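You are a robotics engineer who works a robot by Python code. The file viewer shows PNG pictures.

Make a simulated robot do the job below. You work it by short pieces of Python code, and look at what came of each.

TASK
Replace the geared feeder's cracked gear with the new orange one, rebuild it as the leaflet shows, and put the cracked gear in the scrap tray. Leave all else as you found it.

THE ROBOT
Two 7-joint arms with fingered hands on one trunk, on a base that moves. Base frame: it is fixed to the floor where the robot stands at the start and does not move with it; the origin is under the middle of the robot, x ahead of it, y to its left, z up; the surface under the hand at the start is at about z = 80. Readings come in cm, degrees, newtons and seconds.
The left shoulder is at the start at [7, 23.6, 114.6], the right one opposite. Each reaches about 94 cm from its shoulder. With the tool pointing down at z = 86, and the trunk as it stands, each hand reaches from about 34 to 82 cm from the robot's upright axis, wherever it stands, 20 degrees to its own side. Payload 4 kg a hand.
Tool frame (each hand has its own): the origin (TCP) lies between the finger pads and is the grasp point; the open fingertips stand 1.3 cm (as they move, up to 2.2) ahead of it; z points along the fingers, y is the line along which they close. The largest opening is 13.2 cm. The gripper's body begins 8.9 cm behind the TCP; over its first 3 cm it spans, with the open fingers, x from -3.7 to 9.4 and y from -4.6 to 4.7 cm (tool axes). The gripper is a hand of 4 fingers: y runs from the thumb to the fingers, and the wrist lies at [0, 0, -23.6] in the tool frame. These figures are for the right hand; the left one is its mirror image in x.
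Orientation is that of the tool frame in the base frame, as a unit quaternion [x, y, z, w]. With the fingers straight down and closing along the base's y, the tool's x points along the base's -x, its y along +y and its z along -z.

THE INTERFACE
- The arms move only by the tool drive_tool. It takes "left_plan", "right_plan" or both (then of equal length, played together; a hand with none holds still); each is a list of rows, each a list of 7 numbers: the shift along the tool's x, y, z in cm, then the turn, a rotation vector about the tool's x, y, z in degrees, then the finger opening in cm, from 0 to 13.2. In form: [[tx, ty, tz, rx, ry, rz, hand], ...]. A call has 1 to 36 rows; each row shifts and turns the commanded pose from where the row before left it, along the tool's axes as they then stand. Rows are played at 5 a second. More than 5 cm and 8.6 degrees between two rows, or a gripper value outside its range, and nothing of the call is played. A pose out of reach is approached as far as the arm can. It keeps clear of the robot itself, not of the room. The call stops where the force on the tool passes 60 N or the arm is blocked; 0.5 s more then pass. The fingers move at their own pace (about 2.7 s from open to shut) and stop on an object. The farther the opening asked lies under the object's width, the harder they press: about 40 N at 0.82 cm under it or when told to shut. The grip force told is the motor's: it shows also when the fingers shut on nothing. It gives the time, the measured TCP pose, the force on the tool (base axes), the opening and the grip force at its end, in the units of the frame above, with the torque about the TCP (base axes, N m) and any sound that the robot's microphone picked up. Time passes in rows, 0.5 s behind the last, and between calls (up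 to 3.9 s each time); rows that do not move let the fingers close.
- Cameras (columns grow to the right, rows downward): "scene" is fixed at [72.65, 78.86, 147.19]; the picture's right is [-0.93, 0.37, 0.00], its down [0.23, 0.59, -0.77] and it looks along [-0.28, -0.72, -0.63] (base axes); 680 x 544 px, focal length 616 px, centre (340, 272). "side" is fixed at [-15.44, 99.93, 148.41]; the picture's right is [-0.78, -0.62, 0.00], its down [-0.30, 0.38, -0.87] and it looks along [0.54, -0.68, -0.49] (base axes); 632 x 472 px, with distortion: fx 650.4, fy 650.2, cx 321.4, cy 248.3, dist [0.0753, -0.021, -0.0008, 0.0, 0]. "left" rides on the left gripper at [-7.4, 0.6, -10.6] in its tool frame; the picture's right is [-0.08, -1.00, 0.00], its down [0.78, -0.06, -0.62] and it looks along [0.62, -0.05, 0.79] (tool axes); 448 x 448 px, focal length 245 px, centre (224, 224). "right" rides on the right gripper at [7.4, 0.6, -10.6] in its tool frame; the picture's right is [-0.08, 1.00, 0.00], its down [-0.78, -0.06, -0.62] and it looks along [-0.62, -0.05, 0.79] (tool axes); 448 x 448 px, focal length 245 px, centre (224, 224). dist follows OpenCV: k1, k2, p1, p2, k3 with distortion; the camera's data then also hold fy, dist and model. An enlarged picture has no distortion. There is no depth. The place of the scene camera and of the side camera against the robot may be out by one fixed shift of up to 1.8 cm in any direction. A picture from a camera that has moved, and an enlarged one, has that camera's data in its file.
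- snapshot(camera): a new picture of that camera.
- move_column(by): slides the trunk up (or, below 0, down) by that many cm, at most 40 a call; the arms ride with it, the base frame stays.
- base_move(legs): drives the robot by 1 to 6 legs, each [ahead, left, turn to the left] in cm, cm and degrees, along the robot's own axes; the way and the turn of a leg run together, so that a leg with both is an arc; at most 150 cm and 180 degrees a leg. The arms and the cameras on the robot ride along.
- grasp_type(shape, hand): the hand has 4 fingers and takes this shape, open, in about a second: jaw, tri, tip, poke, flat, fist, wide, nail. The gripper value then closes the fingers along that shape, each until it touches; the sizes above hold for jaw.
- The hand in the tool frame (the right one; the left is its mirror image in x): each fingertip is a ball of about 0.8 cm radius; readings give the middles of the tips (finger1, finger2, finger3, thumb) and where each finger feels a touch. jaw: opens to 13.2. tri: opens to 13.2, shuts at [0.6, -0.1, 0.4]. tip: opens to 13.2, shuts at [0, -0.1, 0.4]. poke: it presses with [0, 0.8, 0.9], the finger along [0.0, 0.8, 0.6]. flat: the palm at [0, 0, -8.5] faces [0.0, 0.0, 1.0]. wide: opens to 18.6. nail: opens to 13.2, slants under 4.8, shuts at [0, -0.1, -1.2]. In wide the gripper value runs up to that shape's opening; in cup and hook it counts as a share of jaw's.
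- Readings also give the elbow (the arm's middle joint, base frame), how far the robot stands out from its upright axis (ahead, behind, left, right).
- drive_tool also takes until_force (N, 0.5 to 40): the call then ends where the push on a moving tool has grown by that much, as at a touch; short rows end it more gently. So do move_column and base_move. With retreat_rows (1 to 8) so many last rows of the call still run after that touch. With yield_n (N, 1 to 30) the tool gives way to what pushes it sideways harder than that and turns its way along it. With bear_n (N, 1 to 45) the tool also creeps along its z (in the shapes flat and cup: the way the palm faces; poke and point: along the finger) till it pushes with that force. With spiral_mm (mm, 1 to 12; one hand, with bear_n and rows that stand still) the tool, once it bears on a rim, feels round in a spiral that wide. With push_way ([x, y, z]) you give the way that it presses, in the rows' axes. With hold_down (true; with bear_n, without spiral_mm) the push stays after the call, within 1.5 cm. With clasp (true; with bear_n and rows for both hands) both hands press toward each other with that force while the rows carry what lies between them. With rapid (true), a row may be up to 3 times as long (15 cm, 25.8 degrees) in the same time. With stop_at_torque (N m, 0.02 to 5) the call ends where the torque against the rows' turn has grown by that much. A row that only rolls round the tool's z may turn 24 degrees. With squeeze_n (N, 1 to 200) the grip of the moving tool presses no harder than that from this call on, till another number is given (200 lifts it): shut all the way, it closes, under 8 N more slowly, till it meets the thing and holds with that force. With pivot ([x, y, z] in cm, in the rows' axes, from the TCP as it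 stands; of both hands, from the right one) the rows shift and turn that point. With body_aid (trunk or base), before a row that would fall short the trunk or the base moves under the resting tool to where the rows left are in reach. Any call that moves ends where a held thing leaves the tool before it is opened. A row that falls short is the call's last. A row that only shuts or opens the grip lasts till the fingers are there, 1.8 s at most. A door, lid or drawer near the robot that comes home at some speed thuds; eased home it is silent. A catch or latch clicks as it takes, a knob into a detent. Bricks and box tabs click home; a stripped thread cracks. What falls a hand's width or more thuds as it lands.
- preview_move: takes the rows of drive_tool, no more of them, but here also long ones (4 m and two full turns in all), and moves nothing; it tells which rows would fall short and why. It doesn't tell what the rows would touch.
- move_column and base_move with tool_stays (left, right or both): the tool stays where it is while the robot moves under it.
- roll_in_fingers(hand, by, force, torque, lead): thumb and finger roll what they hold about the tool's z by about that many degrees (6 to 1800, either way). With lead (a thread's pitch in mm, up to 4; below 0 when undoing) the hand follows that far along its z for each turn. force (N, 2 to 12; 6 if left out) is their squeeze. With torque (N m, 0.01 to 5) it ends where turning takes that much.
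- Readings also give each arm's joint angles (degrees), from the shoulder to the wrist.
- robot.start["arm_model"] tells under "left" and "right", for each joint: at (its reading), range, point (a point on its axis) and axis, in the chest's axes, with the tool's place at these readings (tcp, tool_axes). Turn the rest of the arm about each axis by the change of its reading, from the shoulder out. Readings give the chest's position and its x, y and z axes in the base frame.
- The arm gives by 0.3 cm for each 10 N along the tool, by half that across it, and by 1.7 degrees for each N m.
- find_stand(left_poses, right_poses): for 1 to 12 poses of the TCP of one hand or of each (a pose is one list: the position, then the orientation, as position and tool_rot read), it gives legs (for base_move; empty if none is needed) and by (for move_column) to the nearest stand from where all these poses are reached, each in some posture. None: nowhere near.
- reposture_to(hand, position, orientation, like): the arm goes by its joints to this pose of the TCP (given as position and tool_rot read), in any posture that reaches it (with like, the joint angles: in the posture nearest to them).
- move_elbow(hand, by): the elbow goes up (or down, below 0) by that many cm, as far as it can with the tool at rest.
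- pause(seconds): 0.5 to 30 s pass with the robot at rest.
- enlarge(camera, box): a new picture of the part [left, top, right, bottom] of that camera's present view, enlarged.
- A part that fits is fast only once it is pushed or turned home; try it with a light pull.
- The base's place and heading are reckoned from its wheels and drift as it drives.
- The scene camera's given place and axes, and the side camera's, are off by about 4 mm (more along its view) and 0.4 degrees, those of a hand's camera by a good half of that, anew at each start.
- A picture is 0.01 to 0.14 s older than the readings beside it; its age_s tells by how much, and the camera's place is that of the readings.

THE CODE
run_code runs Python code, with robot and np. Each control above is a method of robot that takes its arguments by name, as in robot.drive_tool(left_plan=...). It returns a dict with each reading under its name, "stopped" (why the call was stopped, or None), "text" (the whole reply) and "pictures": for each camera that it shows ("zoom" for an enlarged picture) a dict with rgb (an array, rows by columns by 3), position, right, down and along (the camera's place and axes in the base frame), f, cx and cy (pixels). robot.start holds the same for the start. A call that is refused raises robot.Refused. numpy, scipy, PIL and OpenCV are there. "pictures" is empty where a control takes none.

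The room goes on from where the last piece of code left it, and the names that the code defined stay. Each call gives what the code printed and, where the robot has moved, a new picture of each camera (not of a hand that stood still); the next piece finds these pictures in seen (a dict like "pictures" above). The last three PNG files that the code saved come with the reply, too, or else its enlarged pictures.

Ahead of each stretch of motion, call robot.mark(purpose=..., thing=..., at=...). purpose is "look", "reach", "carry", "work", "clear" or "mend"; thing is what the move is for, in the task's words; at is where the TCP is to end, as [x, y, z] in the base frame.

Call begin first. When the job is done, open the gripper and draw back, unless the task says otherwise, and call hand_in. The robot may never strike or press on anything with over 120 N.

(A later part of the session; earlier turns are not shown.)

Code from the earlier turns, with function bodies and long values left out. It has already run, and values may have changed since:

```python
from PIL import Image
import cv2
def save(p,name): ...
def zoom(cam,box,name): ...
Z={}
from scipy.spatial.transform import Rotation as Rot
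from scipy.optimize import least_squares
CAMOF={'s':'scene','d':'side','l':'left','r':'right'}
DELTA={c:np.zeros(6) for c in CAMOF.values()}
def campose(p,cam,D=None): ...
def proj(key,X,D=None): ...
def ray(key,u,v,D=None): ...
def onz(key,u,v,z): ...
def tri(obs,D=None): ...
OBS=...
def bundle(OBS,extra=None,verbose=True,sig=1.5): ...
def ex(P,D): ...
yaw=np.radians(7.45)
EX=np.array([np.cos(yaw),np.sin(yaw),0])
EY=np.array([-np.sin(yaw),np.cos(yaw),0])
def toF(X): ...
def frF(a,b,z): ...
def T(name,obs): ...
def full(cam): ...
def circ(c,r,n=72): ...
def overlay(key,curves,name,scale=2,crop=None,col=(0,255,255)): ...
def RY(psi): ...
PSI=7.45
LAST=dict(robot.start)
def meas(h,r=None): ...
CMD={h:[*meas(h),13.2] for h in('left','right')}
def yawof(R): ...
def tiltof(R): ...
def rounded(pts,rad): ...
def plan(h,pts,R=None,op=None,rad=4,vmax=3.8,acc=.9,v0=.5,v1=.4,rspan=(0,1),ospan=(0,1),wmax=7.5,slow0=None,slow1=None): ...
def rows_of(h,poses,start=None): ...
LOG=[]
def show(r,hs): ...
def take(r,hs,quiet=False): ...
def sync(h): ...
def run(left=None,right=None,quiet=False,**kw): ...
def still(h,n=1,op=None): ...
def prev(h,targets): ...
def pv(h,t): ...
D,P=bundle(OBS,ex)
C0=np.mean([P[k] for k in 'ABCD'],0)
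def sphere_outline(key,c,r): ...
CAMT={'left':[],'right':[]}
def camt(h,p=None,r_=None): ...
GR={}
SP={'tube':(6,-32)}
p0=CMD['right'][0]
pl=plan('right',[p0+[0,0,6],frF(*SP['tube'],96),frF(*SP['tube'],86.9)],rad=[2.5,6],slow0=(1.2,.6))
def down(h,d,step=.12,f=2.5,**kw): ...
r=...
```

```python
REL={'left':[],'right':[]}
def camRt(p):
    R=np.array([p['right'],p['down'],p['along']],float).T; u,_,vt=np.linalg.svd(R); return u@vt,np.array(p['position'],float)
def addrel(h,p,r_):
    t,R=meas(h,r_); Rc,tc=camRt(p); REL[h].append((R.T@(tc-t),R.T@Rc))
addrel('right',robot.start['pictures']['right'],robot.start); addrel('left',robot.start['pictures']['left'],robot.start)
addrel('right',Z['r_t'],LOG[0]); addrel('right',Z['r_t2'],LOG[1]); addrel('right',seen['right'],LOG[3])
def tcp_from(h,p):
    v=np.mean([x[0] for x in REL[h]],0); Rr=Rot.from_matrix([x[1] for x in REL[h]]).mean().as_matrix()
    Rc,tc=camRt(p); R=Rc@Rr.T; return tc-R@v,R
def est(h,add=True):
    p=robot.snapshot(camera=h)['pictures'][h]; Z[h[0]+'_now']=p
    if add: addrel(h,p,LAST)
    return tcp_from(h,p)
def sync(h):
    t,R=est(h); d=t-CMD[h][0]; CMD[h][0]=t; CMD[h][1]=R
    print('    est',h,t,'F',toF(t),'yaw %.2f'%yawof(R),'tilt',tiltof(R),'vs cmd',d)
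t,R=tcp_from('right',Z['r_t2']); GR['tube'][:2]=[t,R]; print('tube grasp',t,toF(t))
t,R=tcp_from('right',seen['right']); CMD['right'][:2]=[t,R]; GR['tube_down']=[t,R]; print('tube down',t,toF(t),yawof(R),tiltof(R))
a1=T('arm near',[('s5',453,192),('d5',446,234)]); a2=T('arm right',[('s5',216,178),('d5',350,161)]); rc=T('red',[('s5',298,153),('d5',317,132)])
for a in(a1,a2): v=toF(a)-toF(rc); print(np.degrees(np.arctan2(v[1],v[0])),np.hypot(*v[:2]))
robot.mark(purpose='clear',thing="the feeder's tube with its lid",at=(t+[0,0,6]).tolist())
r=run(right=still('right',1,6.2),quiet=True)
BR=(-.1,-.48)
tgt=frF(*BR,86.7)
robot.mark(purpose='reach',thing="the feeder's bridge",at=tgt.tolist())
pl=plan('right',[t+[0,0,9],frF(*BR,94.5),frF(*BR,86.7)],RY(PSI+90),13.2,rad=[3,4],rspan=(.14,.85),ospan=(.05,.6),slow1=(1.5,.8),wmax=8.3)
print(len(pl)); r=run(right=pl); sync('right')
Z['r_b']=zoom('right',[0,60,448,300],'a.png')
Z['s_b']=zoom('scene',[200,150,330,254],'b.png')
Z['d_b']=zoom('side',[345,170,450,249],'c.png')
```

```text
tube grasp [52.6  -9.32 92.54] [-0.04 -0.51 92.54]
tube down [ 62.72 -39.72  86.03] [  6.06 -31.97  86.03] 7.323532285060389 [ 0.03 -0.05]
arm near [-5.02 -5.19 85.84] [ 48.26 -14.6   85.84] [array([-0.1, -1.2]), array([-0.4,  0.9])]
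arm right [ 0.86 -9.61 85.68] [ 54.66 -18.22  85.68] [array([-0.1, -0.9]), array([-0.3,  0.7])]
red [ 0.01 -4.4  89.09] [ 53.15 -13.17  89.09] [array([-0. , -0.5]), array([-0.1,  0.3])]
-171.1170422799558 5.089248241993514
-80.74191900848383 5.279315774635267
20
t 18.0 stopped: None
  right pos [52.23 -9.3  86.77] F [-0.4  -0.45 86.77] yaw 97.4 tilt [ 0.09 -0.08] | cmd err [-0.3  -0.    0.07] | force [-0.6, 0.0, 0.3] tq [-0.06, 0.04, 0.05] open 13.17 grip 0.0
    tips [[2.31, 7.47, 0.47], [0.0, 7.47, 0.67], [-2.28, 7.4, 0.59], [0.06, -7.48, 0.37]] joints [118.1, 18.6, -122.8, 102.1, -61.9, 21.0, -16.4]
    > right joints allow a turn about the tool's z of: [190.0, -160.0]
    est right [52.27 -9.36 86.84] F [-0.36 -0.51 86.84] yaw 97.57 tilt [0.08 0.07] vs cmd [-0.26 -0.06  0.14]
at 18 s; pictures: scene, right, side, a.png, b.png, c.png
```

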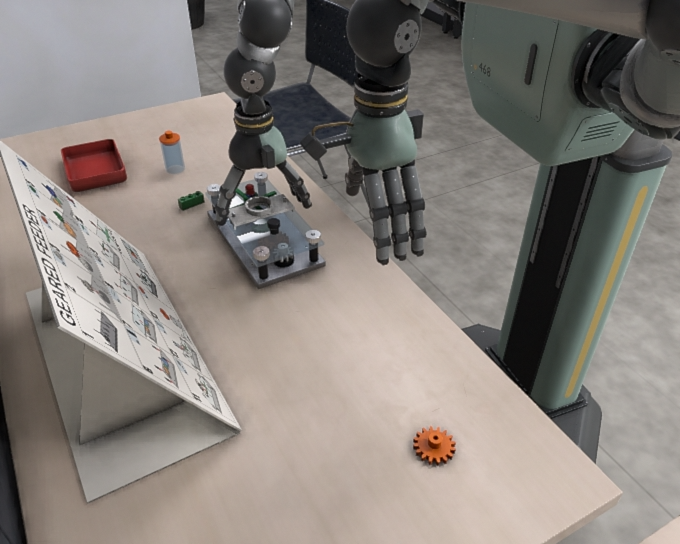

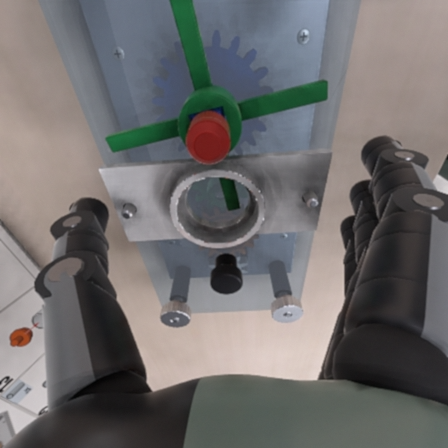

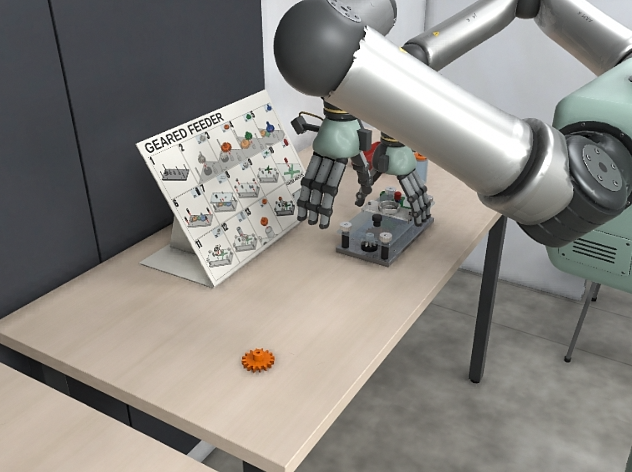

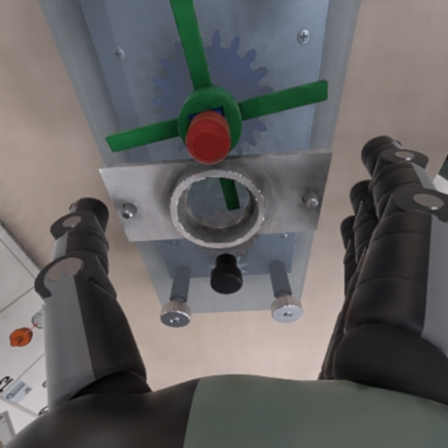

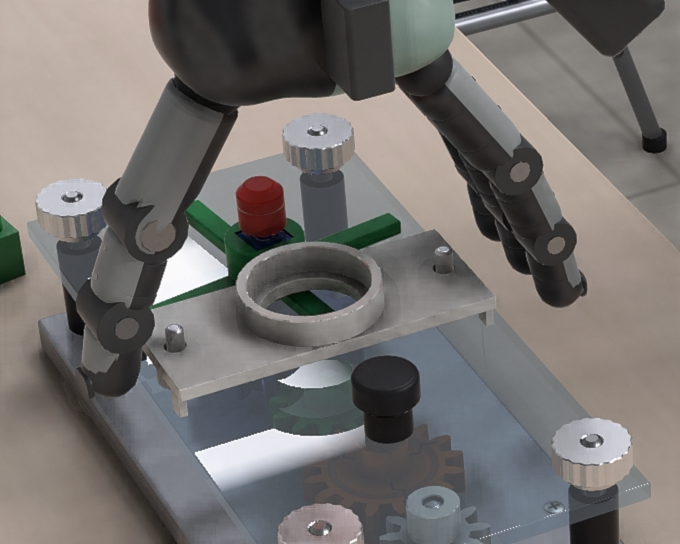

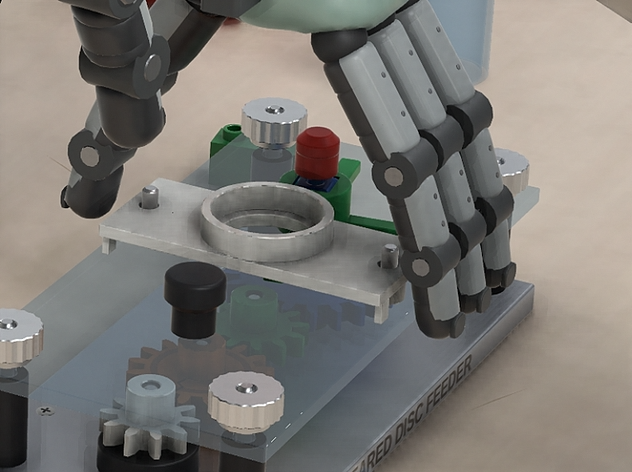

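```python
def zoomat(cam,X,key,name=None,size=None):
    k=cam[0] if cam!='side' else 'd'
    p=robot.snapshot(camera=cam)['pictures'][cam]; Z[k+'_now']=p
    u,v=proj(k+'_now',np.asarray(X,float)); H,W=p['rgb'].shape[:2]
    w=size or W/6; h=w*H/W
    l=int(round(np.clip(u-w/2,0,W-w))); t=int(round(np.clip(v-h/2,0,H-h)))
    Z[key]=robot.enlarge(camera=cam,box=[l,t,int(l+round(w)),int(t+round(h))])['pictures']['zoom']
    if name: save(Z[key],name)
    return Z[key]
def montage(items,name,cols=3,half=90,scale=2):
    """items: (key, X): crops round the predicted place, with a cross there"""
    tiles=[]
    for key,X in items:
        im=np.asarray(Z[key]['rgb']).astype(np.uint8); u,v=proj(key,np.asarray(X,float))
        M=np.array([[scale,0,half*scale-(u-.5)*scale-.5],[0,scale,half*scale-(v-.5)*scale-.5]])
        t=cv2.warpAffine(im,M,(2*half*scale,2*half*scale),flags=cv2.INTER_CUBIC)
        c=half*scale
        for a,b in((4,14),(-14,-4)):
            cv2.line(t,(c+a,c),(c+b,c),(255,0,255),1); cv2.line(t,(c,c+a),(c,c+b),(255,0,255),1)
        cv2.putText(t,'%s %.1f %.1f'%(key,u,v),(4,14),0,.5,(0,255,0),1); tiles.append(t)
    while len(tiles)%cols: tiles.append(tiles[0]*0)
    Image.fromarray(np.vstack([np.hstack(tiles[i:i+cols]) for i in range(0,len(tiles),cols)])).save(name)
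its=[]
for n in ['A','B','pinN','pinF','scNR','scFR']:
    zoomat('right',P[n],'r7'+n); its.append(('r7'+n,P[n]))
montage(its,'a.png')
t,R=CMD['right'][:2]
sp=lambda k:[sphere_outline(k,t+R@np.array(x),.8) for x in LAST['right_fingertips']]
overlay('s_b',sp('s_b'),'b.png'); overlay('d_b',sp('d_b'),'c.png')
```

```text
at 18 s; pictures: a.png, b.png, c.png
```

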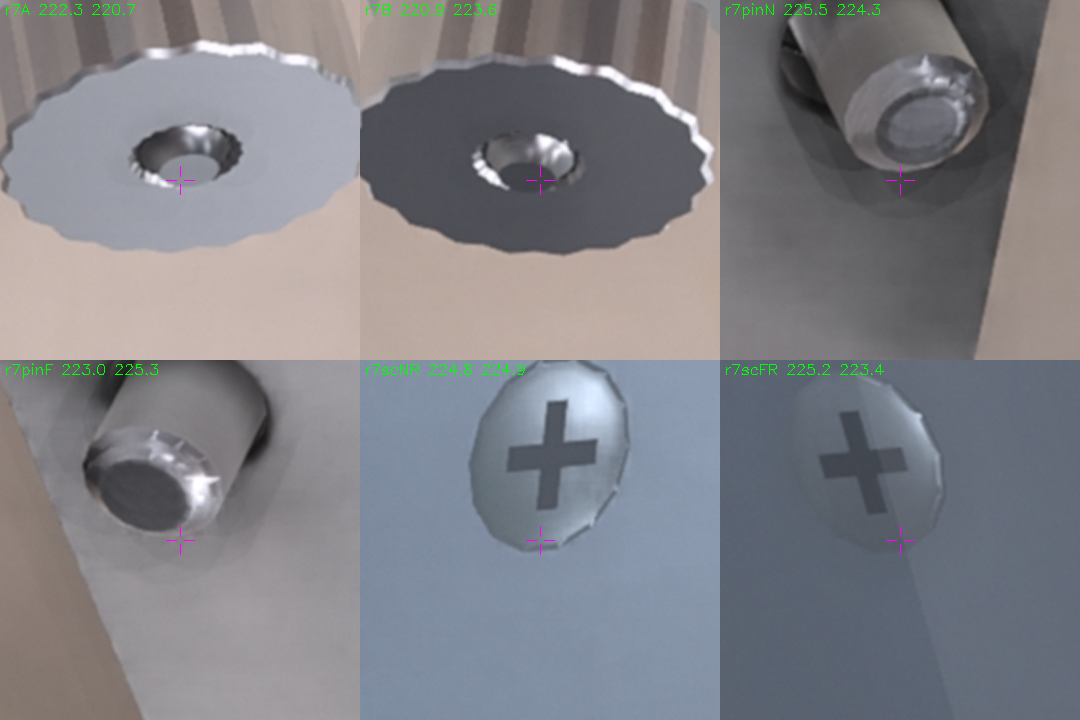

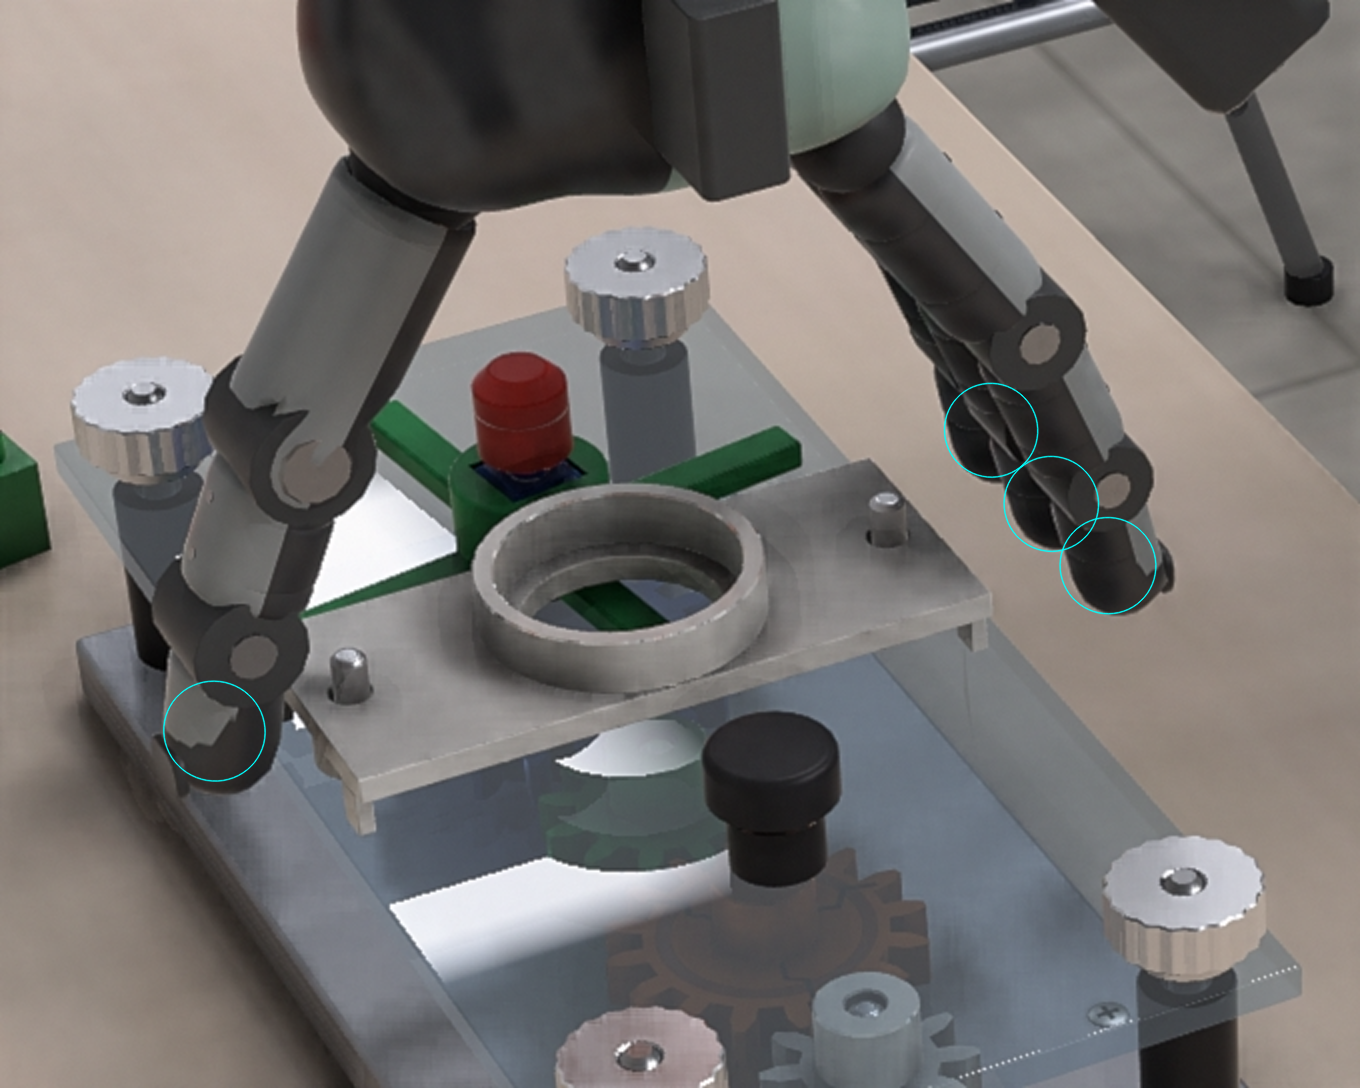

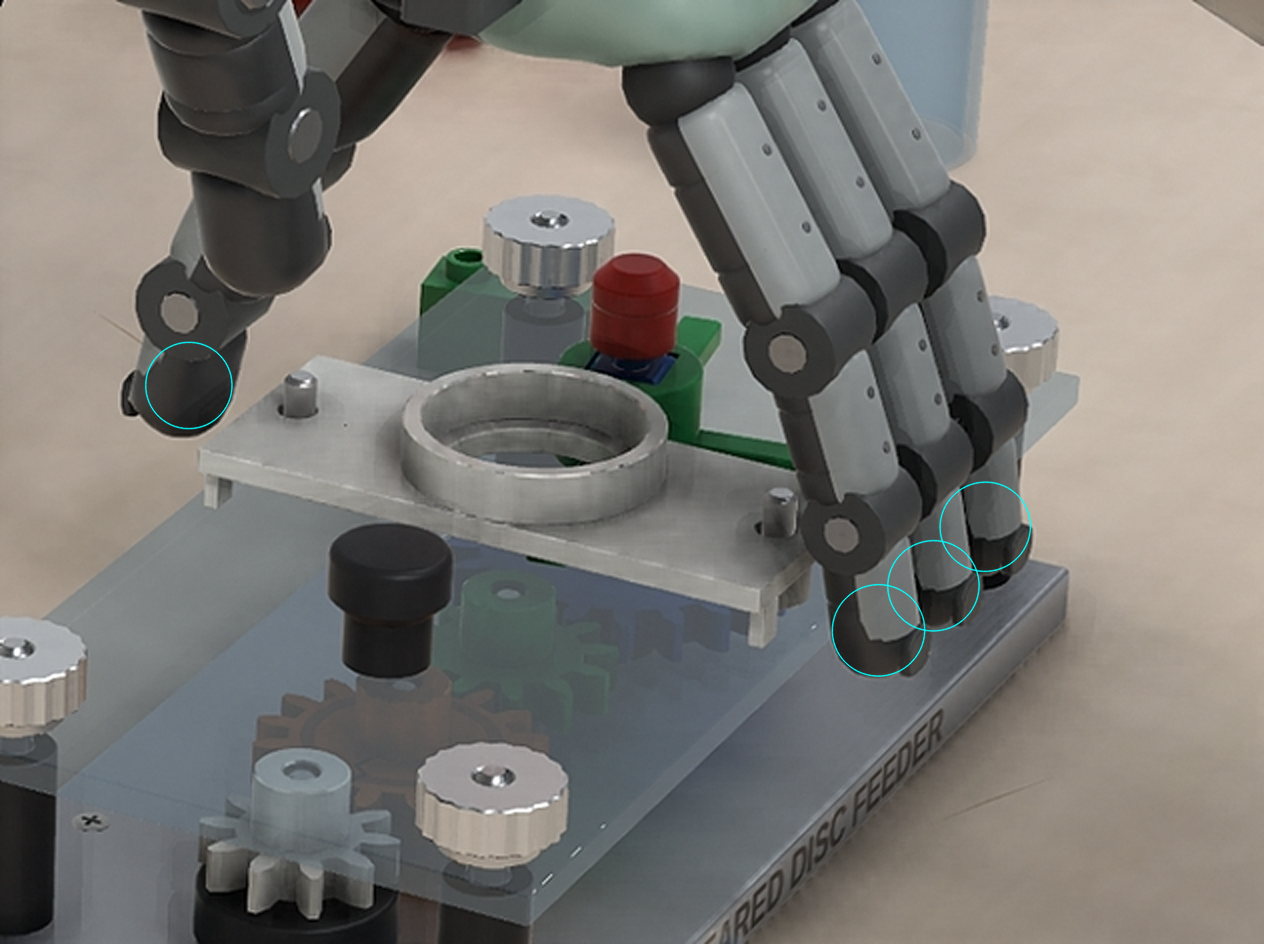

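```python
def addobs(its,names,pix,cols=3,half=90,scale=2):
    for i,((key,X),n,px) in enumerate(zip(its,names,pix)):
        if px is None: continue
        u,v=proj(key,np.asarray(X,float)); W=2*half*scale
        du=(px[0]-(i%cols)*W-half*scale)/scale; dv=(px[1]-(i//cols)*W-half*scale)/scale
        OBS.setdefault(n,[]).append((key,u+du,v+dv))
addobs(its,['A','B','pinN','pinF','scNR','scFR'],[(189,168),(528,177),(922,122),(145,494),(552,455),(863,463)])
def refit(verbose=True):
    global P,C0,yaw,EX,EY,PSI
    D,P=bundle(OBS,ex,verbose); DELTA.update(D)
    C0=np.mean([P[k] for k in 'ABCD'],0); C0[2]=0
    v=P['A']+P['B']-P['C']-P['D']; yaw=np.arctan2(v[1],v[0])-np.pi/2; PSI=np.degrees(yaw)
    EX=np.array([np.cos(yaw),np.sin(yaw),0]); EY=np.array([-np.sin(yaw),np.cos(yaw),0])
    print('C0',C0,'psi',PSI); print({k:toF(P[k]).round(2).tolist() for k in P})
refit()
```

```text
shift [ 0.26 -0.14 -0.96] cost 22.558197426362124
scene [ 0.03  0.08  0.61 -0.31  0.13  0.03] [0.23 0.22 0.29 0.15 0.14 0.12]
side [-0.14 -0.12 -0.24  0.26 -0.05  0.01] [0.22 0.22 0.32 0.12 0.12 0.12]
left [-0.12 -0.18 -0.25  0.1  -0.07 -0.07] [0.11 0.1  0.13 0.14 0.13 0.12]
right [-0.22  0.04 -0.1  -0.1   0.22  0.18] [0.04 0.09 0.12 0.1  0.1  0.09]
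A [46.77  1.13 86.58] sd [0.03 0.04 0.15] [('s2', (-0.3, -1.4)), ('d1', (-0.3, -0.4)), ('l1', (-0.2, -0.8)), ('r3', (2.7, 2.7)), ('r5', (-0.5, -3.2)), ('r7A', (-0.5, -1.9))]
B [55.91  2.34 86.59] sd [0.03 0.06 0.15] [('s2', (0.2, 0.2)), ('d1', (-0.8, -0.0)), ('r7B', (0.5, -1.2))]
C [ 58.67 -18.96  86.58] sd [0.05 0.06 0.16] [('s1', (0.4, 0.6)), ('d2', (0.3, 0.0)), ('r1', (-0.6, 1.9))]
D [ 49.57 -20.15  86.58] sd [0.04 0.05 0.15] [('d2', (1.1, 0.3)), ('d1', (1.1, -0.6)), ('r1', (-0.4, 2.7)), ('r4', (1.6, -0.1))]
pinN [ 48.02 -10.02  87.19] sd [0.03 0.02 0.15] [('s1', (-0.4, 0.3)), ('d1', (-0.2, -0.7)), ('d2', (-0.3, -0.8)), ('r2', (0.3, 0.8)), ('r6', (-1.7, -3.7)), ('r7pinN', (-1.0, 0.8))]
pinF [57.58 -8.79 87.2 ] sd [0.03 0.03 0.15] [('s1', (-0.9, 0.2)), ('d1', (0.0, 0.6)), ('d2', (-0.4, -0.5)), ('r7pinF', (0.8, -0.3))]
lid [52.73 -9.43 95.01] sd [0.04 0.05 0.15] [('s1', (1.2, 0.3)), ('d2', (0.0, 1.1)), ('r_t', (-1.4, 3.1))]
knob [52.02 -3.52 87.36] sd [0.03 0.07 0.16] [('s1', (0.2, -0.0)), ('s2', (-0.2, 1.1)), ('d1', (-0.0, -0.6)), ('d2', (0.6, -0.6))]
newg [45.08 40.6  82.  ] sd [0.09 0.16 0.17] [('l2', (-0.3, -0.1)), ('s3', (-0.1, -0.0)), ('d3', (0.3, 0.1))]
scNL [46.88 -2.72 81.25] sd [0.04 0.05 0.16] [('s2', (0.0, 0.0)), ('d1', (-1.2, -0.1)), ('r5', (-0.9, -1.6))]
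scFL [56.8  -1.46 81.25] sd [0.04 0.06 0.16] [('s2', (-0.1, -0.9)), ('d1', (-0.5, 0.5)), ('d2', (-0.0, 0.6))]
scFR [ 58.63 -15.33  81.25] sd [0.04 0.03 0.16] [('s1', (-0.1, -0.3)), ('r1', (0.9, 2.5)), ('r7scFR', (0.5, -0.1))]
scNR [ 48.68 -16.62  81.25] sd [0.03 0.03 0.16] [('d1', (0.1, 0.9)), ('d2', (0.1, -0.1)), ('r1', (-0.8, 2.1)), ('r4', (-1.3, -1.0)), ('r7scNR', (-0.2, 0.5))]
C0 [52.73 -8.91  0.  ] psi 7.425522012927274
{'A': [-4.61, 10.72, 86.58], 'B': [4.61, 10.75, 86.59], 'C': [4.59, -10.73, 86.58], 'D': [-4.59, -10.74, 86.58], 'pinN': [-4.81, -0.5, 87.19], 'pinF': [4.82, -0.5, 87.2], 'lid': [-0.07, -0.52, 95.01], 'knob': [-0.01, 5.43, 87.36], 'newg': [-1.19, 50.09, 82.0], 'scNL': [-5.0, 6.89, 81.25], 'scFL': [5.0, 6.86, 81.25], 'scFR': [5.02, -7.13, 81.25], 'scNR': [-5.02, -7.13, 81.25]}
at 18 s; pictures: none, as the robot has not moved
```

```python
def goto(h,p,R=None,op=None,n=1,**kw):
    p0,R0_,o0=CMD[h]; R=R0_ if R is None else R; op=o0 if op is None else op
    rv=Rot.from_matrix(R0_.T@R).as_rotvec()
    return [[p0+(np.asarray(p)-p0)*f,R0_@Rot.from_rotvec(rv*f).as_matrix(),o0+(op-o0)*f] for f in (np.arange(1,n+1)/n)]
pl=goto('right',frF(-.07,-.5,86.72),RY(PSI+90),12.6,n=2)
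pl+=[[pl[-1][0],pl[-1][1],10.2]]
r=run(right=pl,squeeze_n=10); sync('right')
zoomat('scene',frF(0,-.5,86.5),'s_x','a.png',130); zoomat('side',frF(0,-.5,86.5),'d_x','b.png')
```

```text
t 19.9 stopped: None
  right pos [52.64 -9.35 86.64] F [-0.15 -0.42 86.64] yaw 97.4 tilt [ 0.25 -0.07] | cmd err [-0.09  0.07 -0.08] | force [0.1, -0.4, 1.3] tq [0.03, -0.01, 0.0] open 11.35 grip 9.8
    tips [[2.29, 6.34, 0.63], [-0.05, 6.23, 0.62], [-2.31, 6.34, 0.54], [0.04, -6.26, 0.47]] joints [117.7, 18.4, -123.1, 101.0, -61.8, 21.2, -17.3]
    > right_touch: [[2.28, 5.66, 0.66], [0.0, 5.67, 0.55], [-2.32, 5.73, 0.63], [0.02, -5.51, 0.24]]
    > right joints allow a turn about the tool's z of: [190.0, -160.0]
    est right [52.84 -9.52 86.54] F [ 0.03 -0.62 86.54] yaw 97.48 tilt [ 0.12 -0.07] vs cmd [ 0.11 -0.1  -0.18]
at 20 s; pictures: scene, right, side, a.png, b.png
```

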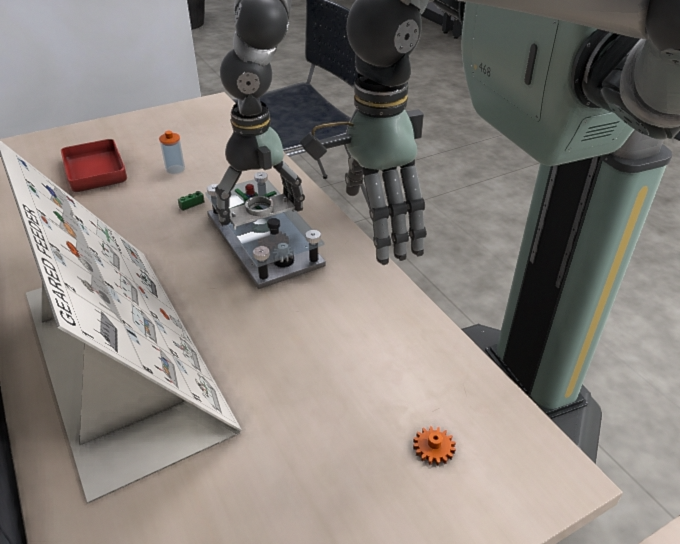

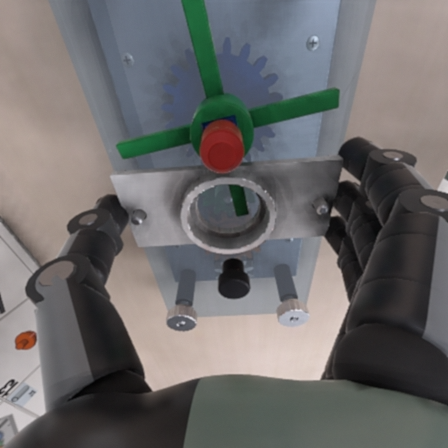

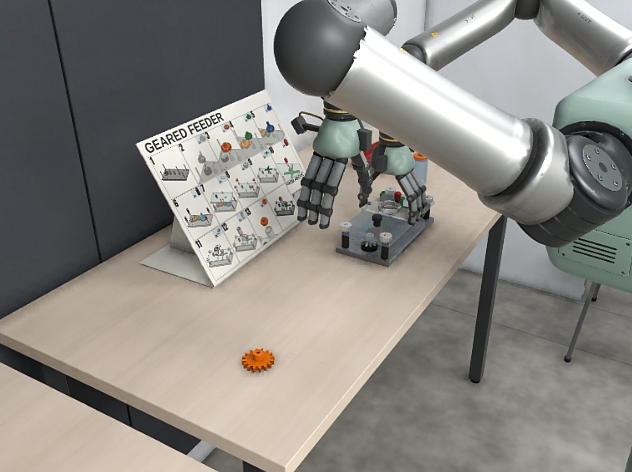

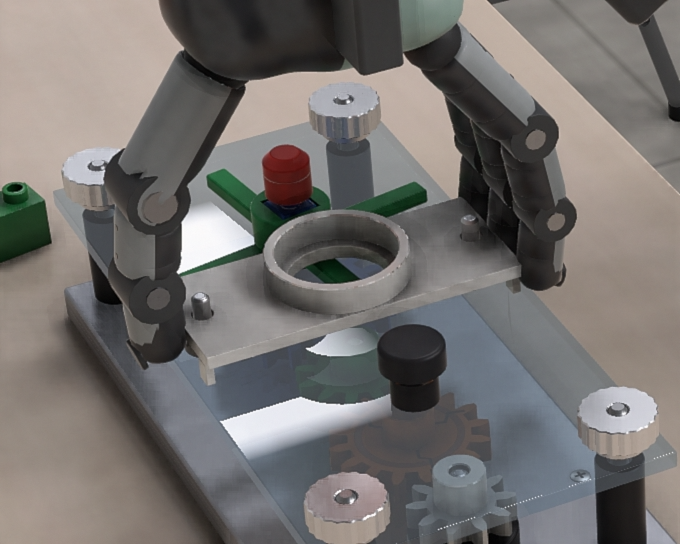

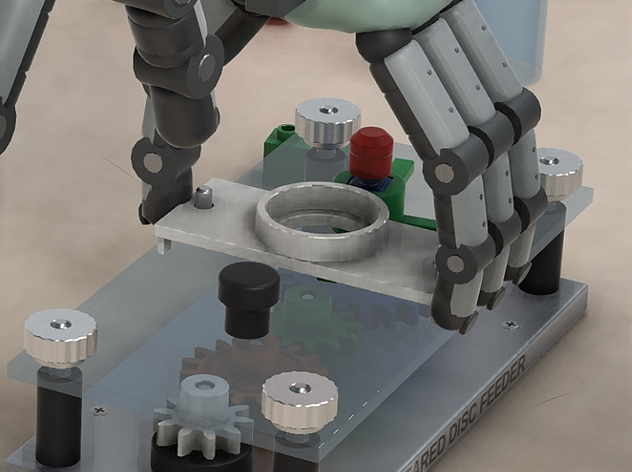

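```python
its=[]
NN=['A','B','scNL','scFL','scNR','scFR']
for n in NN:
    zoomat('right',P[n],'r8'+n); its.append(('r8'+n,P[n]))
montage(its,'a.png')
print(Z['r7A']['position'],Z['r8A']['position'],Z['r7A']['along'],Z['r8A']['along'])
```

```text
[ 52.72 -16.61  97.43] [ 53.31 -16.78  97.13] [-0.03  0.62 -0.79] [-0.03  0.61 -0.79]
at 20 s; pictures: a.png
```

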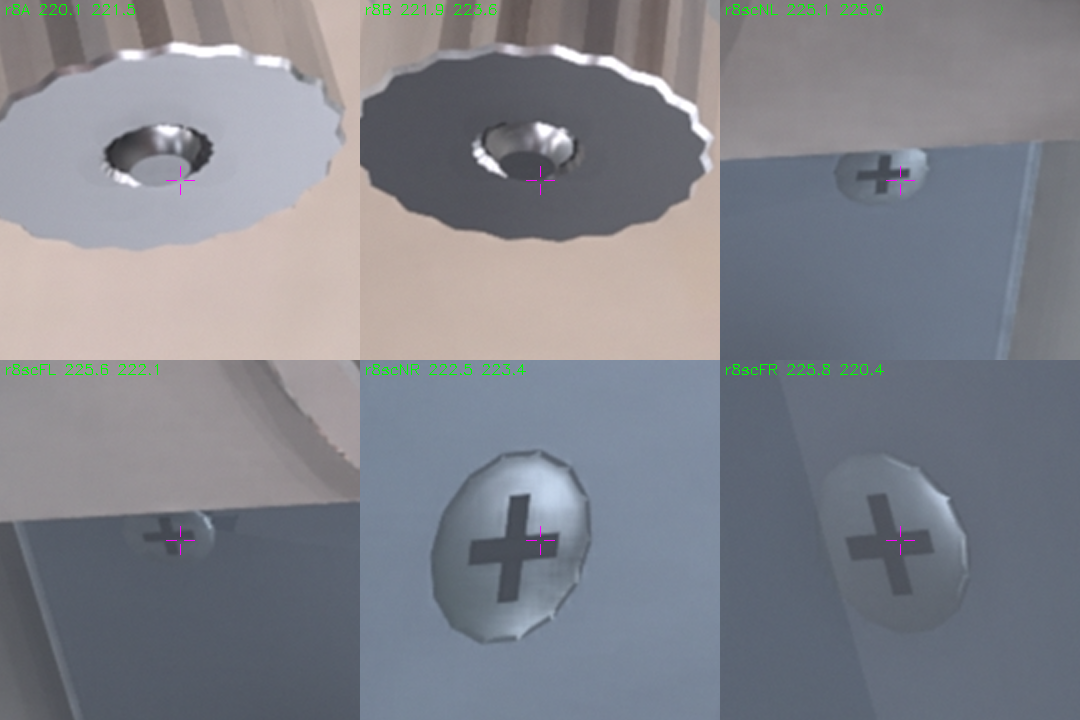

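```python
VIEW={}
def vkey(p,cam): return (cam,tuple(np.round(p['position'],2).tolist()))
def campose(p,cam,D=None):
    D=DELTA if D is None else D
    R,t=camRt(p)
    if cam in('left','right'):
        w=(D.get('views') or VIEW).get(vkey(p,cam))
        if w is not None: t=t+w[:3]; R=Rot.from_rotvec(np.radians(w[3:])).as_matrix()@R
    d=D[cam]
    return R@Rot.from_rotvec(np.radians(d[3:])).as_matrix(),t+R@d[:3]
def rectify(key,c,half,res=.01,ax=None):
    n=int(round(half/res)); g=np.arange(-n,n+1)*res; A,B=np.meshgrid(g,g)
    ex_,ey_=ax or (EX,EY)
    # picture: right = -EY, up = +EX
    X=np.asarray(c)+(-B.ravel())[:,None]*ex_+(-A.ravel())[:,None]*ey_
    uv=(proj(key,X)-.5).astype(np.float32).reshape(2*n+1,2*n+1,2)
    return cv2.remap(np.asarray(Z[key]['rgb']).astype(np.uint8),uv[...,0],uv[...,1],cv2.INTER_CUBIC)
g=np.arange(-33,34)*.01; A_,B_=np.meshgrid(g,g)
CROSS=cv2.GaussianBlur(1-(((abs(A_)<.065)&(abs(B_)<.28))|((abs(B_)<.065)&(abs(A_)<.28))).astype(np.float32),(0,0),1.5)
def find_screw(key,n,half=.8):
    im=cv2.cvtColor(rectify(key,P[n],half),cv2.COLOR_RGB2GRAY).astype(np.float32)
    m=cv2.matchTemplate(im,CROSS,cv2.TM_CCOEFF_NORMED); _,s,_,(j,i)=cv2.minMaxLoc(m); c=(m.shape[0]-1)/2
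    return s,proj(key,P[n]-(i-c)*.01*EX-(j-c)*.01*EY)
SCR=['scNL','scFL','scNR','scFR']
for k,n in [('r7scNR','scNR'),('r7scFR','scFR')]+[('r8'+n,n) for n in SCR]+[('r4','scNR'),('r5','scNL'),('r1','scNR'),('r1','scFR')]:
    print(k,n,find_screw(k,n),[o for o in OBS[n] if o[0]==k])
addobs(its,NN,[(160,170),(528,166),(883,174),(169,536),(514,548),(890,545)])
SV=np.array([.07]*3+[.1]*3)
def bundle(OBS,extra=None,verbose=True,sig=1.2):
    names=list(OBS); cams=['scene','side','left','right']
    vs=sorted({vkey(Z[k],CAMOF[k[0]]) for n in names for k,_,_ in OBS[n] if k[0] in 'lr'})
    X0=np.array([P[n] if n in P else tri(OBS[n]) for n in names]); o=27+6*len(vs)
    def unpack(x):
        sh=x[:3]; D={}
        for i,c in enumerate(cams):
            d=x[3+6*i:9+6*i].copy()
            if c in('scene','side'): d[:3]+=camRt(robot.start['pictures'][c])[0].T@sh
            D[c]=d
        D['views']={v:x[27+6*i:33+6*i] for i,v in enumerate(vs)}
        return D,dict(zip(names,x[o:].reshape(-1,3)))
    RT={k:camRt(Z[k]) for n in names for k,_,_ in OBS[n]}
    def res(x):
        D,Q=unpack(x); r=[x[:3]/1.0,x[27:o]/np.tile(SV,len(vs))]; cache={}
        for i,c in enumerate(cams): r.append(x[3+6*i:9+6*i]/(np.array([.25,.25,.4,.25,.25,.25])*(1 if i<2 else .6)))
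        for n in names:
            for k,u,v in OBS[n]:
                p=Z[k]; c=CAMOF[k[0]]; kk=vkey(p,c)
                if kk not in cache: cache[kk]=campose(p,c,D)
                R,t=cache[kk]; y=(Q[n]-t)@R
                r.append(np.array([p['f']*y[0]/y[2]+p['cx']-u,p['f']*y[1]/y[2]+p['cy']-v])/sig)
        if extra: r.append(np.atleast_1d(extra(Q,D)))
        return np.concatenate(r)
    s=least_squares(res,np.concatenate([np.zeros(o),X0.ravel()]),max_nfev=12)
    D,Q=unpack(s.x); sd=np.sqrt(np.diag(np.linalg.inv(s.jac.T@s.jac)))
    if verbose:
        print('shift',s.x[:3],'cost',s.cost)
        for i,c in enumerate(cams): print(c,s.x[3+6*i:9+6*i],sd[3+6*i:9+6*i])
        for v in vs: print(v,D['views'][v])
        for i,n in enumerate(names): print(n,Q[n],'sd',sd[o+3*i:o+3+3*i],'max res',max(np.abs(proj(k,Q[n],D)-[u,v]).max() for k,u,v in OBS[n]).round(1))
    VIEW.update(D.pop('views'))
    return D,Q
refit()
```

```text
r7scNR scNR (0.44517046213150024, array([226.39, 190.32])) [('r7scNR', np.float64(230.77049628106616), np.float64(182.37886302663924))]
r7scFR scFR (0.5158930420875549, array([205.84, 187.57])) [('r7scFR', np.float64(206.69377312354345), np.float64(184.8544753030004))]
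r8scNL scNL (0.520793080329895, array([213.69, 224.07])) []
r8scFL scFL (0.4485170841217041, array([220.1, 221.4])) []
r8scNR scNR (0.46059146523475647, array([182.7, 232.7])) []
r8scFR scFR (0.4539472758769989, array([220.7 , 226.23])) []
r4 scNR (0.48148924112319946, array([399.14,  91.52])) [('r4', 399, 87)]
r5 scNL (0.5042712092399597, array([ 43.96, 123.15])) [('r5', 43, 120)]
r1 scNR (0.6365776062011719, array([194.9,  49.7])) [('r1', 194, 47)]
r1 scFR (0.6696473360061646, array([239.62, 301.13])) [('r1', 238, 299)]
shift [ 0.22 -0.17 -1.09] cost 24.504156974308508
scene [ 0.09  0.08  0.63 -0.29  0.09  0.02] [0.23 0.21 0.28 0.13 0.13 0.11]
side [-0.17 -0.14 -0.13  0.29 -0.06  0.  ] [0.22 0.22 0.32 0.11 0.12 0.11]
left [-0.11 -0.16 -0.17  0.08 -0.05 -0.08] [0.12 0.11 0.15 0.14 0.13 0.12]
right [-0.2   0.08 -0.07 -0.02  0.29  0.1 ] [0.06 0.1  0.12 0.09 0.1  0.1 ]
('left', (51.82, 19.88, 111.75)) [ 0.03  0.03 -0.01  0.04 -0.03  0.01]
('right', (37.89, -17.18, 109.25)) [ 0.   -0.03  0.05  0.01 -0.04  0.01]
('right', (45.37, -9.68, 103.06)) [-0.03 -0.03 -0.03  0.03  0.04  0.06]
('right', (52.72, -16.61, 97.43)) [ 0.03  0.04 -0.06 -0.03  0.04 -0.05]
('right', (53.31, -16.78, 97.13)) [-0.05 -0.01  0.05  0.04  0.04  0.02]
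A [46.77  1.16 86.54] sd [0.05 0.06 0.16] max res 0.9
B [55.89  2.35 86.56] sd [0.06 0.07 0.16] max res 0.3
C [ 58.67 -18.91  86.56] sd [0.07 0.08 0.16] max res 0.7
D [ 49.59 -20.14  86.55] sd [0.06 0.07 0.16] max res 1.3
pinN [48.04 -9.99 87.17] sd [0.05 0.05 0.16] max res 1.7
pinF [57.56 -8.75 87.18] sd [0.06 0.06 0.16] max res 0.7
lid [52.71 -9.41 94.96] sd [0.06 0.06 0.15] max res 2.0
knob [52.01 -3.49 87.33] sd [0.06 0.07 0.16] max res 1.0
newg [45.06 40.59 81.98] sd [0.1  0.18 0.17] max res 0.2
scNL [46.87 -2.7  81.23] sd [0.06 0.06 0.17] max res 0.9
scFL [56.78 -1.42 81.24] sd [0.06 0.06 0.17] max res 0.9
scFR [ 58.62 -15.27  81.24] sd [0.06 0.06 0.17] max res 1.2
scNR [ 48.68 -16.58  81.24] sd [0.05 0.06 0.17] max res 0.8
C0 [52.73 -8.89  0.  ] psi 7.498346013003485
{'A': [-4.6, 10.74, 86.54], 'B': [4.6, 10.72, 86.56], 'C': [4.58, -10.71, 86.56], 'D': [-4.58, -10.75, 86.55], 'pinN': [-4.8, -0.49, 87.17], 'pinF': [4.8, -0.49, 87.18], 'lid': [-0.09, -0.51, 94.96], 'knob': [-0.01, 5.45, 87.33], 'newg': [-1.15, 50.05, 81.98], 'scNL': [-5.0, 6.9, 81.23], 'scFL': [4.99, 6.87, 81.24], 'scFR': [5.0, -7.1, 81.24], 'scNR': [-5.02, -7.1, 81.24]}
at 20 s; pictures: none, as the robot has not moved
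```

```python
ims=[rectify(k,P[n],.6,.005) for k,n in [('r7scNR','scNR'),('r7scFR','scFR'),('r8scNR','scNR'),('r8scFR','scFR'),('r8scNL','scNL'),('r4','scNR')]]
Image.fromarray(np.vstack([np.hstack(ims[:3]),np.hstack(ims[3:])])).save('a.png')
```

```text
at 20 s; pictures: a.png
```

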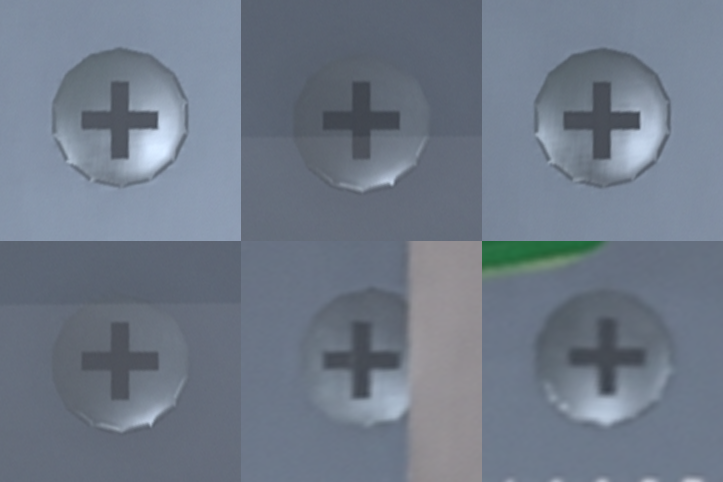

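```python
g=np.arange(-22,23)*.01; A_,B_=np.meshgrid(g,g)
CROSS=cv2.GaussianBlur(1-(((abs(A_)<.042)&(abs(B_)<.195))|((abs(B_)<.042)&(abs(A_)<.195))).astype(np.float32),(0,0),1.2)
def tcp_from(h,p):
    v=np.mean([x[0] for x in REL[h]],0); Rr=Rot.from_matrix([x[1] for x in REL[h]]).mean().as_matrix()
    Rc,tc=camRt(p); w=VIEW.get(vkey(p,h))
    if w is not None: tc=tc+w[:3]; Rc=Rot.from_rotvec(np.radians(w[3:])).as_matrix()@Rc
    R=Rc@Rr.T; return tc-R@v,R
NFIX=[0]; FIXOBS={}
def fix(h,extra=(),thr=.72):
    """correct this view's pose from the screw heads; returns the number of points used"""
    NFIX[0]+=1; p=robot.snapshot(camera=h)['pictures'][h]; now=h[0]+'_now'; Z[now]=p; ob=[]
    for n in SCR:
        u,v=proj(now,P[n]); R,t=campose(p,h)
        if (P[n]-t)@R[:,2]>3 and 6<u<442 and 6<v<400:
            k='%sf%d%s'%(h[0],NFIX[0],n); zoomat(h,P[n],k); s,uv=find_screw(k,n,.65)
            if s>thr: ob.append((k,P[n],uv)); FIXOBS.setdefault(n,[]).append((k,*uv))
    ob+=list(extra)
    if ob:
        kk=vkey(p,h)
        def res(w):
            VIEW[kk]=w; return np.concatenate([w/SV]+[(proj(k,X)-uv)/1.2 for k,X,uv in ob])
        s=least_squares(res,np.zeros(6)); VIEW[kk]=s.x
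        print('    fix',h,[k[-4:] for k,_,_ in ob],s.x,'cost %.1f'%s.cost)
    return len(ob)
def sync(h,usefix=True,setcmd=True):
    n=fix(h) if usefix else 0
    t,R=est(h); m,_=meas(h)
    if n<2: t=(t+m)/2
    d=t-CMD[h][0]
    if setcmd: CMD[h][0]=t; CMD[h][1]=R
    print('    est',h,t,'F',toF(t),'yaw %.2f'%yawof(R),'tilt',tiltof(R),'vs cmd',d,'vs read',t-m)
    return t,R
for k,n in [('r7scNR','scNR'),('r7scFR','scFR')]+[('r8'+n,n) for n in SCR]: print(k,find_screw(k,n),[o[1:] for o in OBS[n] if o[0]==k])
fix('right'); t,R=tcp_from('right',Z['r_now']); CMD['right'][:2]=[t,R]; print(toF(t),yawof(R),tiltof(R), np.mean([x[0] for x in REL['right']],0))
GR['bridge']=[t,R]; Z['r_bridge0']=Z['r_now']
SP['bridge']=(-6,-42)
robot.mark(purpose='carry',thing="the feeder's bridge",at=frF(*SP['bridge'],81.4).tolist())
pl=plan('right',[t+[0,0,7],frF(*SP['bridge'],92),frF(*SP['bridge'],82.0)],rad=[2.5,6],slow0=(2.2,.7))
print(len(pl)); r=run(right=pl)
if not r['stopped']: r=down('right',1.0,.12,1.5)
Z['s_x']=zoom('scene',[150,70,320,206],'a.png')
```

```text
r7scNR (0.7129881978034973, array([230.86, 183.67])) [(np.float64(230.77049628106616), np.float64(182.37886302663924))]
r7scFR (0.8422142267227173, array([206.75, 184.8 ])) [(np.float64(206.69377312354345), np.float64(184.8544753030004))]
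r8scNL (0.7617107033729553, array([216.42, 223.21])) [(np.float64(216.58549893142992), np.float64(222.9145154475335))]
r8scFL (0.9444432258605957, array([220.11, 219.92])) [(np.float64(220.14837816855396), np.float64(220.0588457331656))]
r8scNR (0.7479381561279297, array([209.18, 228.88])) [(np.float64(209.51397298850725), np.float64(227.3914220908773))]
r8scFR (0.848523736000061, array([219.73, 222.79])) [(np.float64(220.7575948692877), np.float64(222.86210909850604))]
    fix right ['scNL', 'scFL', 'scNR', 'scFR'] [-0.05 -0.02  0.05  0.05  0.04  0.04] cost 1.2
[-0.04 -0.64 86.6 ] 97.51604132968531 [ 0.08 -0.02] [  7.28   0.46 -10.58]
21
t 25.1 stopped: None
  right pos [ 52.52 -51.14  81.96] F [ -5.72 -41.87  81.96] yaw 97.4 tilt [-0.24 -0.1 ] | cmd err [ 0.26  0.17 -0.04] | force [-0.7, 0.0, 0.5] tq [-0.01, -0.03, -0.01] open 11.15 grip 10.0
    tips [[2.29, 6.34, 0.63], [-0.05, 6.23, 0.62], [-2.31, 6.34, 0.54], [0.04, -6.26, 0.47]] joints [115.4, 61.8, -131.8, 82.8, -72.5, 13.8, -78.7]
    > right_touch: [[2.31, 5.65, 0.52], [0.01, 5.67, 0.61], [-2.35, 5.7, 0.62], [0.01, -5.39, 0.28]]
    > right joints allow a turn about the tool's z of: [250.0, -90.0]
t 27.1 stopped: stopped in row 7 (right hand): the force on the tool changed by as much as was asked; the commanded pose now lies on the row's line, as far along as the tool got
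  right pos [ 52.42 -51.26  81.38] F [ -5.84 -41.97  81.38] yaw 97.4 tilt [-0.24 -0.1 ] | cmd err [0.16 0.05 0.38] | force [1.2, -0.1, 0.9] tq [-0.01, 0.01, 0.03] open 11.14 grip 10.0
    tips [[2.29, 6.34, 0.63], [-0.05, 6.23, 0.62], [-2.31, 6.34, 0.54], [0.04, -6.26, 0.47]] joints [114.7, 61.8, -131.8, 82.6, -71.9, 13.7, -78.7]
    > right_touch: [[2.32, 5.7, 0.54], [-0.01, 5.66, 0.55], [-2.26, 5.71, 0.58], [0.0, -5.59, 0.41]]
    > right joints allow a turn about the tool's z of: [250.0, -90.0]
    > stopped in row 7 (right hand): the force on the tool changed by as much as was asked; the commanded pose now lies on the row's line, as far along as the tool got
    est right [ 52.39 -51.31  81.41] F [ -5.88 -42.02  81.41] yaw 97.44 tilt [-0.12 -0.09] vs cmd [ 0.12 -0.    0.41] vs read [-0.03 -0.05  0.03]
at 27 s; pictures: scene, right, side, a.png
```

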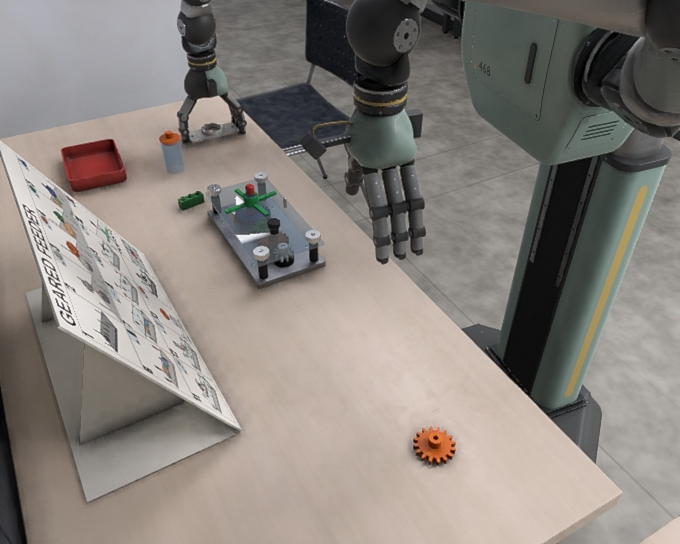

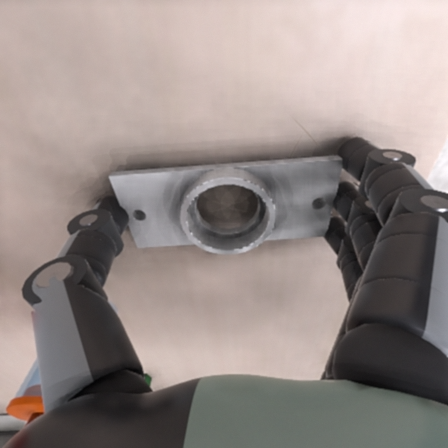

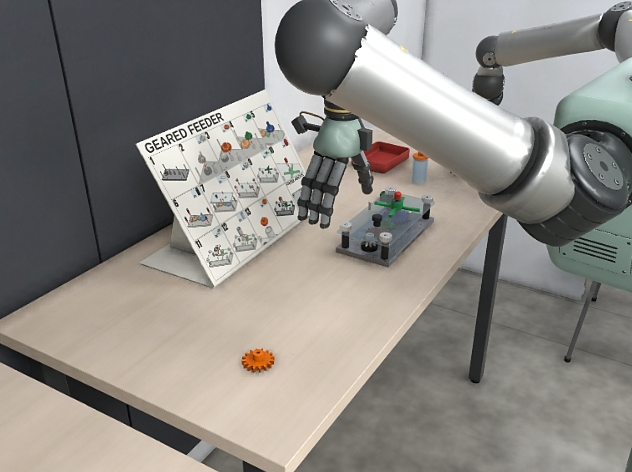

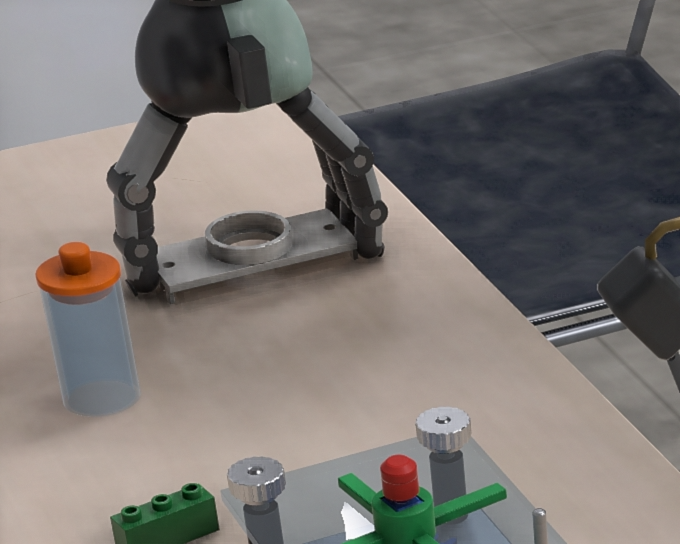

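```python
t,R,_=CMD['right']; GR['bridge_down']=[t.copy(),R.copy()]
robot.mark(purpose='clear',thing="the feeder's bridge",at=(t+[0,0,10]).tolist())
pl=goto('right',t+[0,0,.08],op=12.2)+[[t+[0,0,.12],R,13.2],[t+[0,0,.15],R,13.2]]
CMDs=CMD['right']; CMD['right']=pl[-1]; pl+=plan('right',[t+[0,0,6],t+[-.3,3,11]],rad=3); CMD['right']=CMDs
r=run(right=pl,quiet=True)
r=take(robot.grasp_type(shape='tip',hand='right'),['right']); CMD['right'][2]=13.2
RED=(0.0,-4.42)
robot.mark(purpose='reach',thing="the feeder's red cap",at=frF(*RED,88.6).tolist())
pl=plan('right',[frF(-1,-12,94),frF(*RED,94),frF(*RED,91.3)],RY(PSI+90),3.6,rad=[5,2.5],ospan=(0,.6))
print(len(pl)); r=run(right=pl); sync('right')
zoomat('scene',frF(-2,-4.4,92),'s_x','a.png',170); zoomat('side',frF(-2,-4.4,92),'d_x','b.png',150)
```

```text
t 31.6 stopped: None
  right pos [ 52.   -48.26  92.34] F [ -5.86 -38.94  92.34] yaw 97.4 tilt [-0.24 -0.1 ] | cmd err [-0.09  0.05 -0.07] | force [1.2, -0.2, -0.2] tq [0.02, 0.03, -0.02] open 13.18 grip 0.0
    tips [[2.29, 9.94, -1.05], [-0.04, 7.4, 0.5], [-2.3, 9.79, -0.89], [0.0, -7.57, 0.41]] joints [128.7, 59.8, -131.7, 87.3, -84.0, 18.5, -75.9]
13
t 35.3 stopped: None
  right pos [ 52.97 -13.17  91.11] F [-0.32 -4.28 91.11] yaw 97.5 tilt [-0.01  0.16] | cmd err [-0.34  0.1  -0.19] | force [-0.6, -0.6, -0.4] tq [-0.02, -0.05, 0.03] open 3.63 grip 0.0
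    tips [[2.31, 10.16, -1.03], [0.11, 2.66, 0.45], [-2.31, 10.15, -1.1], [0.03, -2.81, 0.39]] joints [119.8, 25.3, -118.2, 101.7, -70.2, 23.1, -23.7]
    > right joints allow a turn about the tool's z of: [200.0, -160.0]
    fix right ['scFL', 'scNR', 'scFR'] [-0.02  0.12  0.02  0.08  0.01  0.05] cost 2.3
    est right [ 53.14 -13.16  91.19] F [-0.15 -4.29 91.19] yaw 97.49 tilt [-0.04  0.14] vs cmd [-0.17  0.11 -0.11] vs read [0.17 0.01 0.08]
at 35 s; pictures: scene, right, side, a.png, b.png
```

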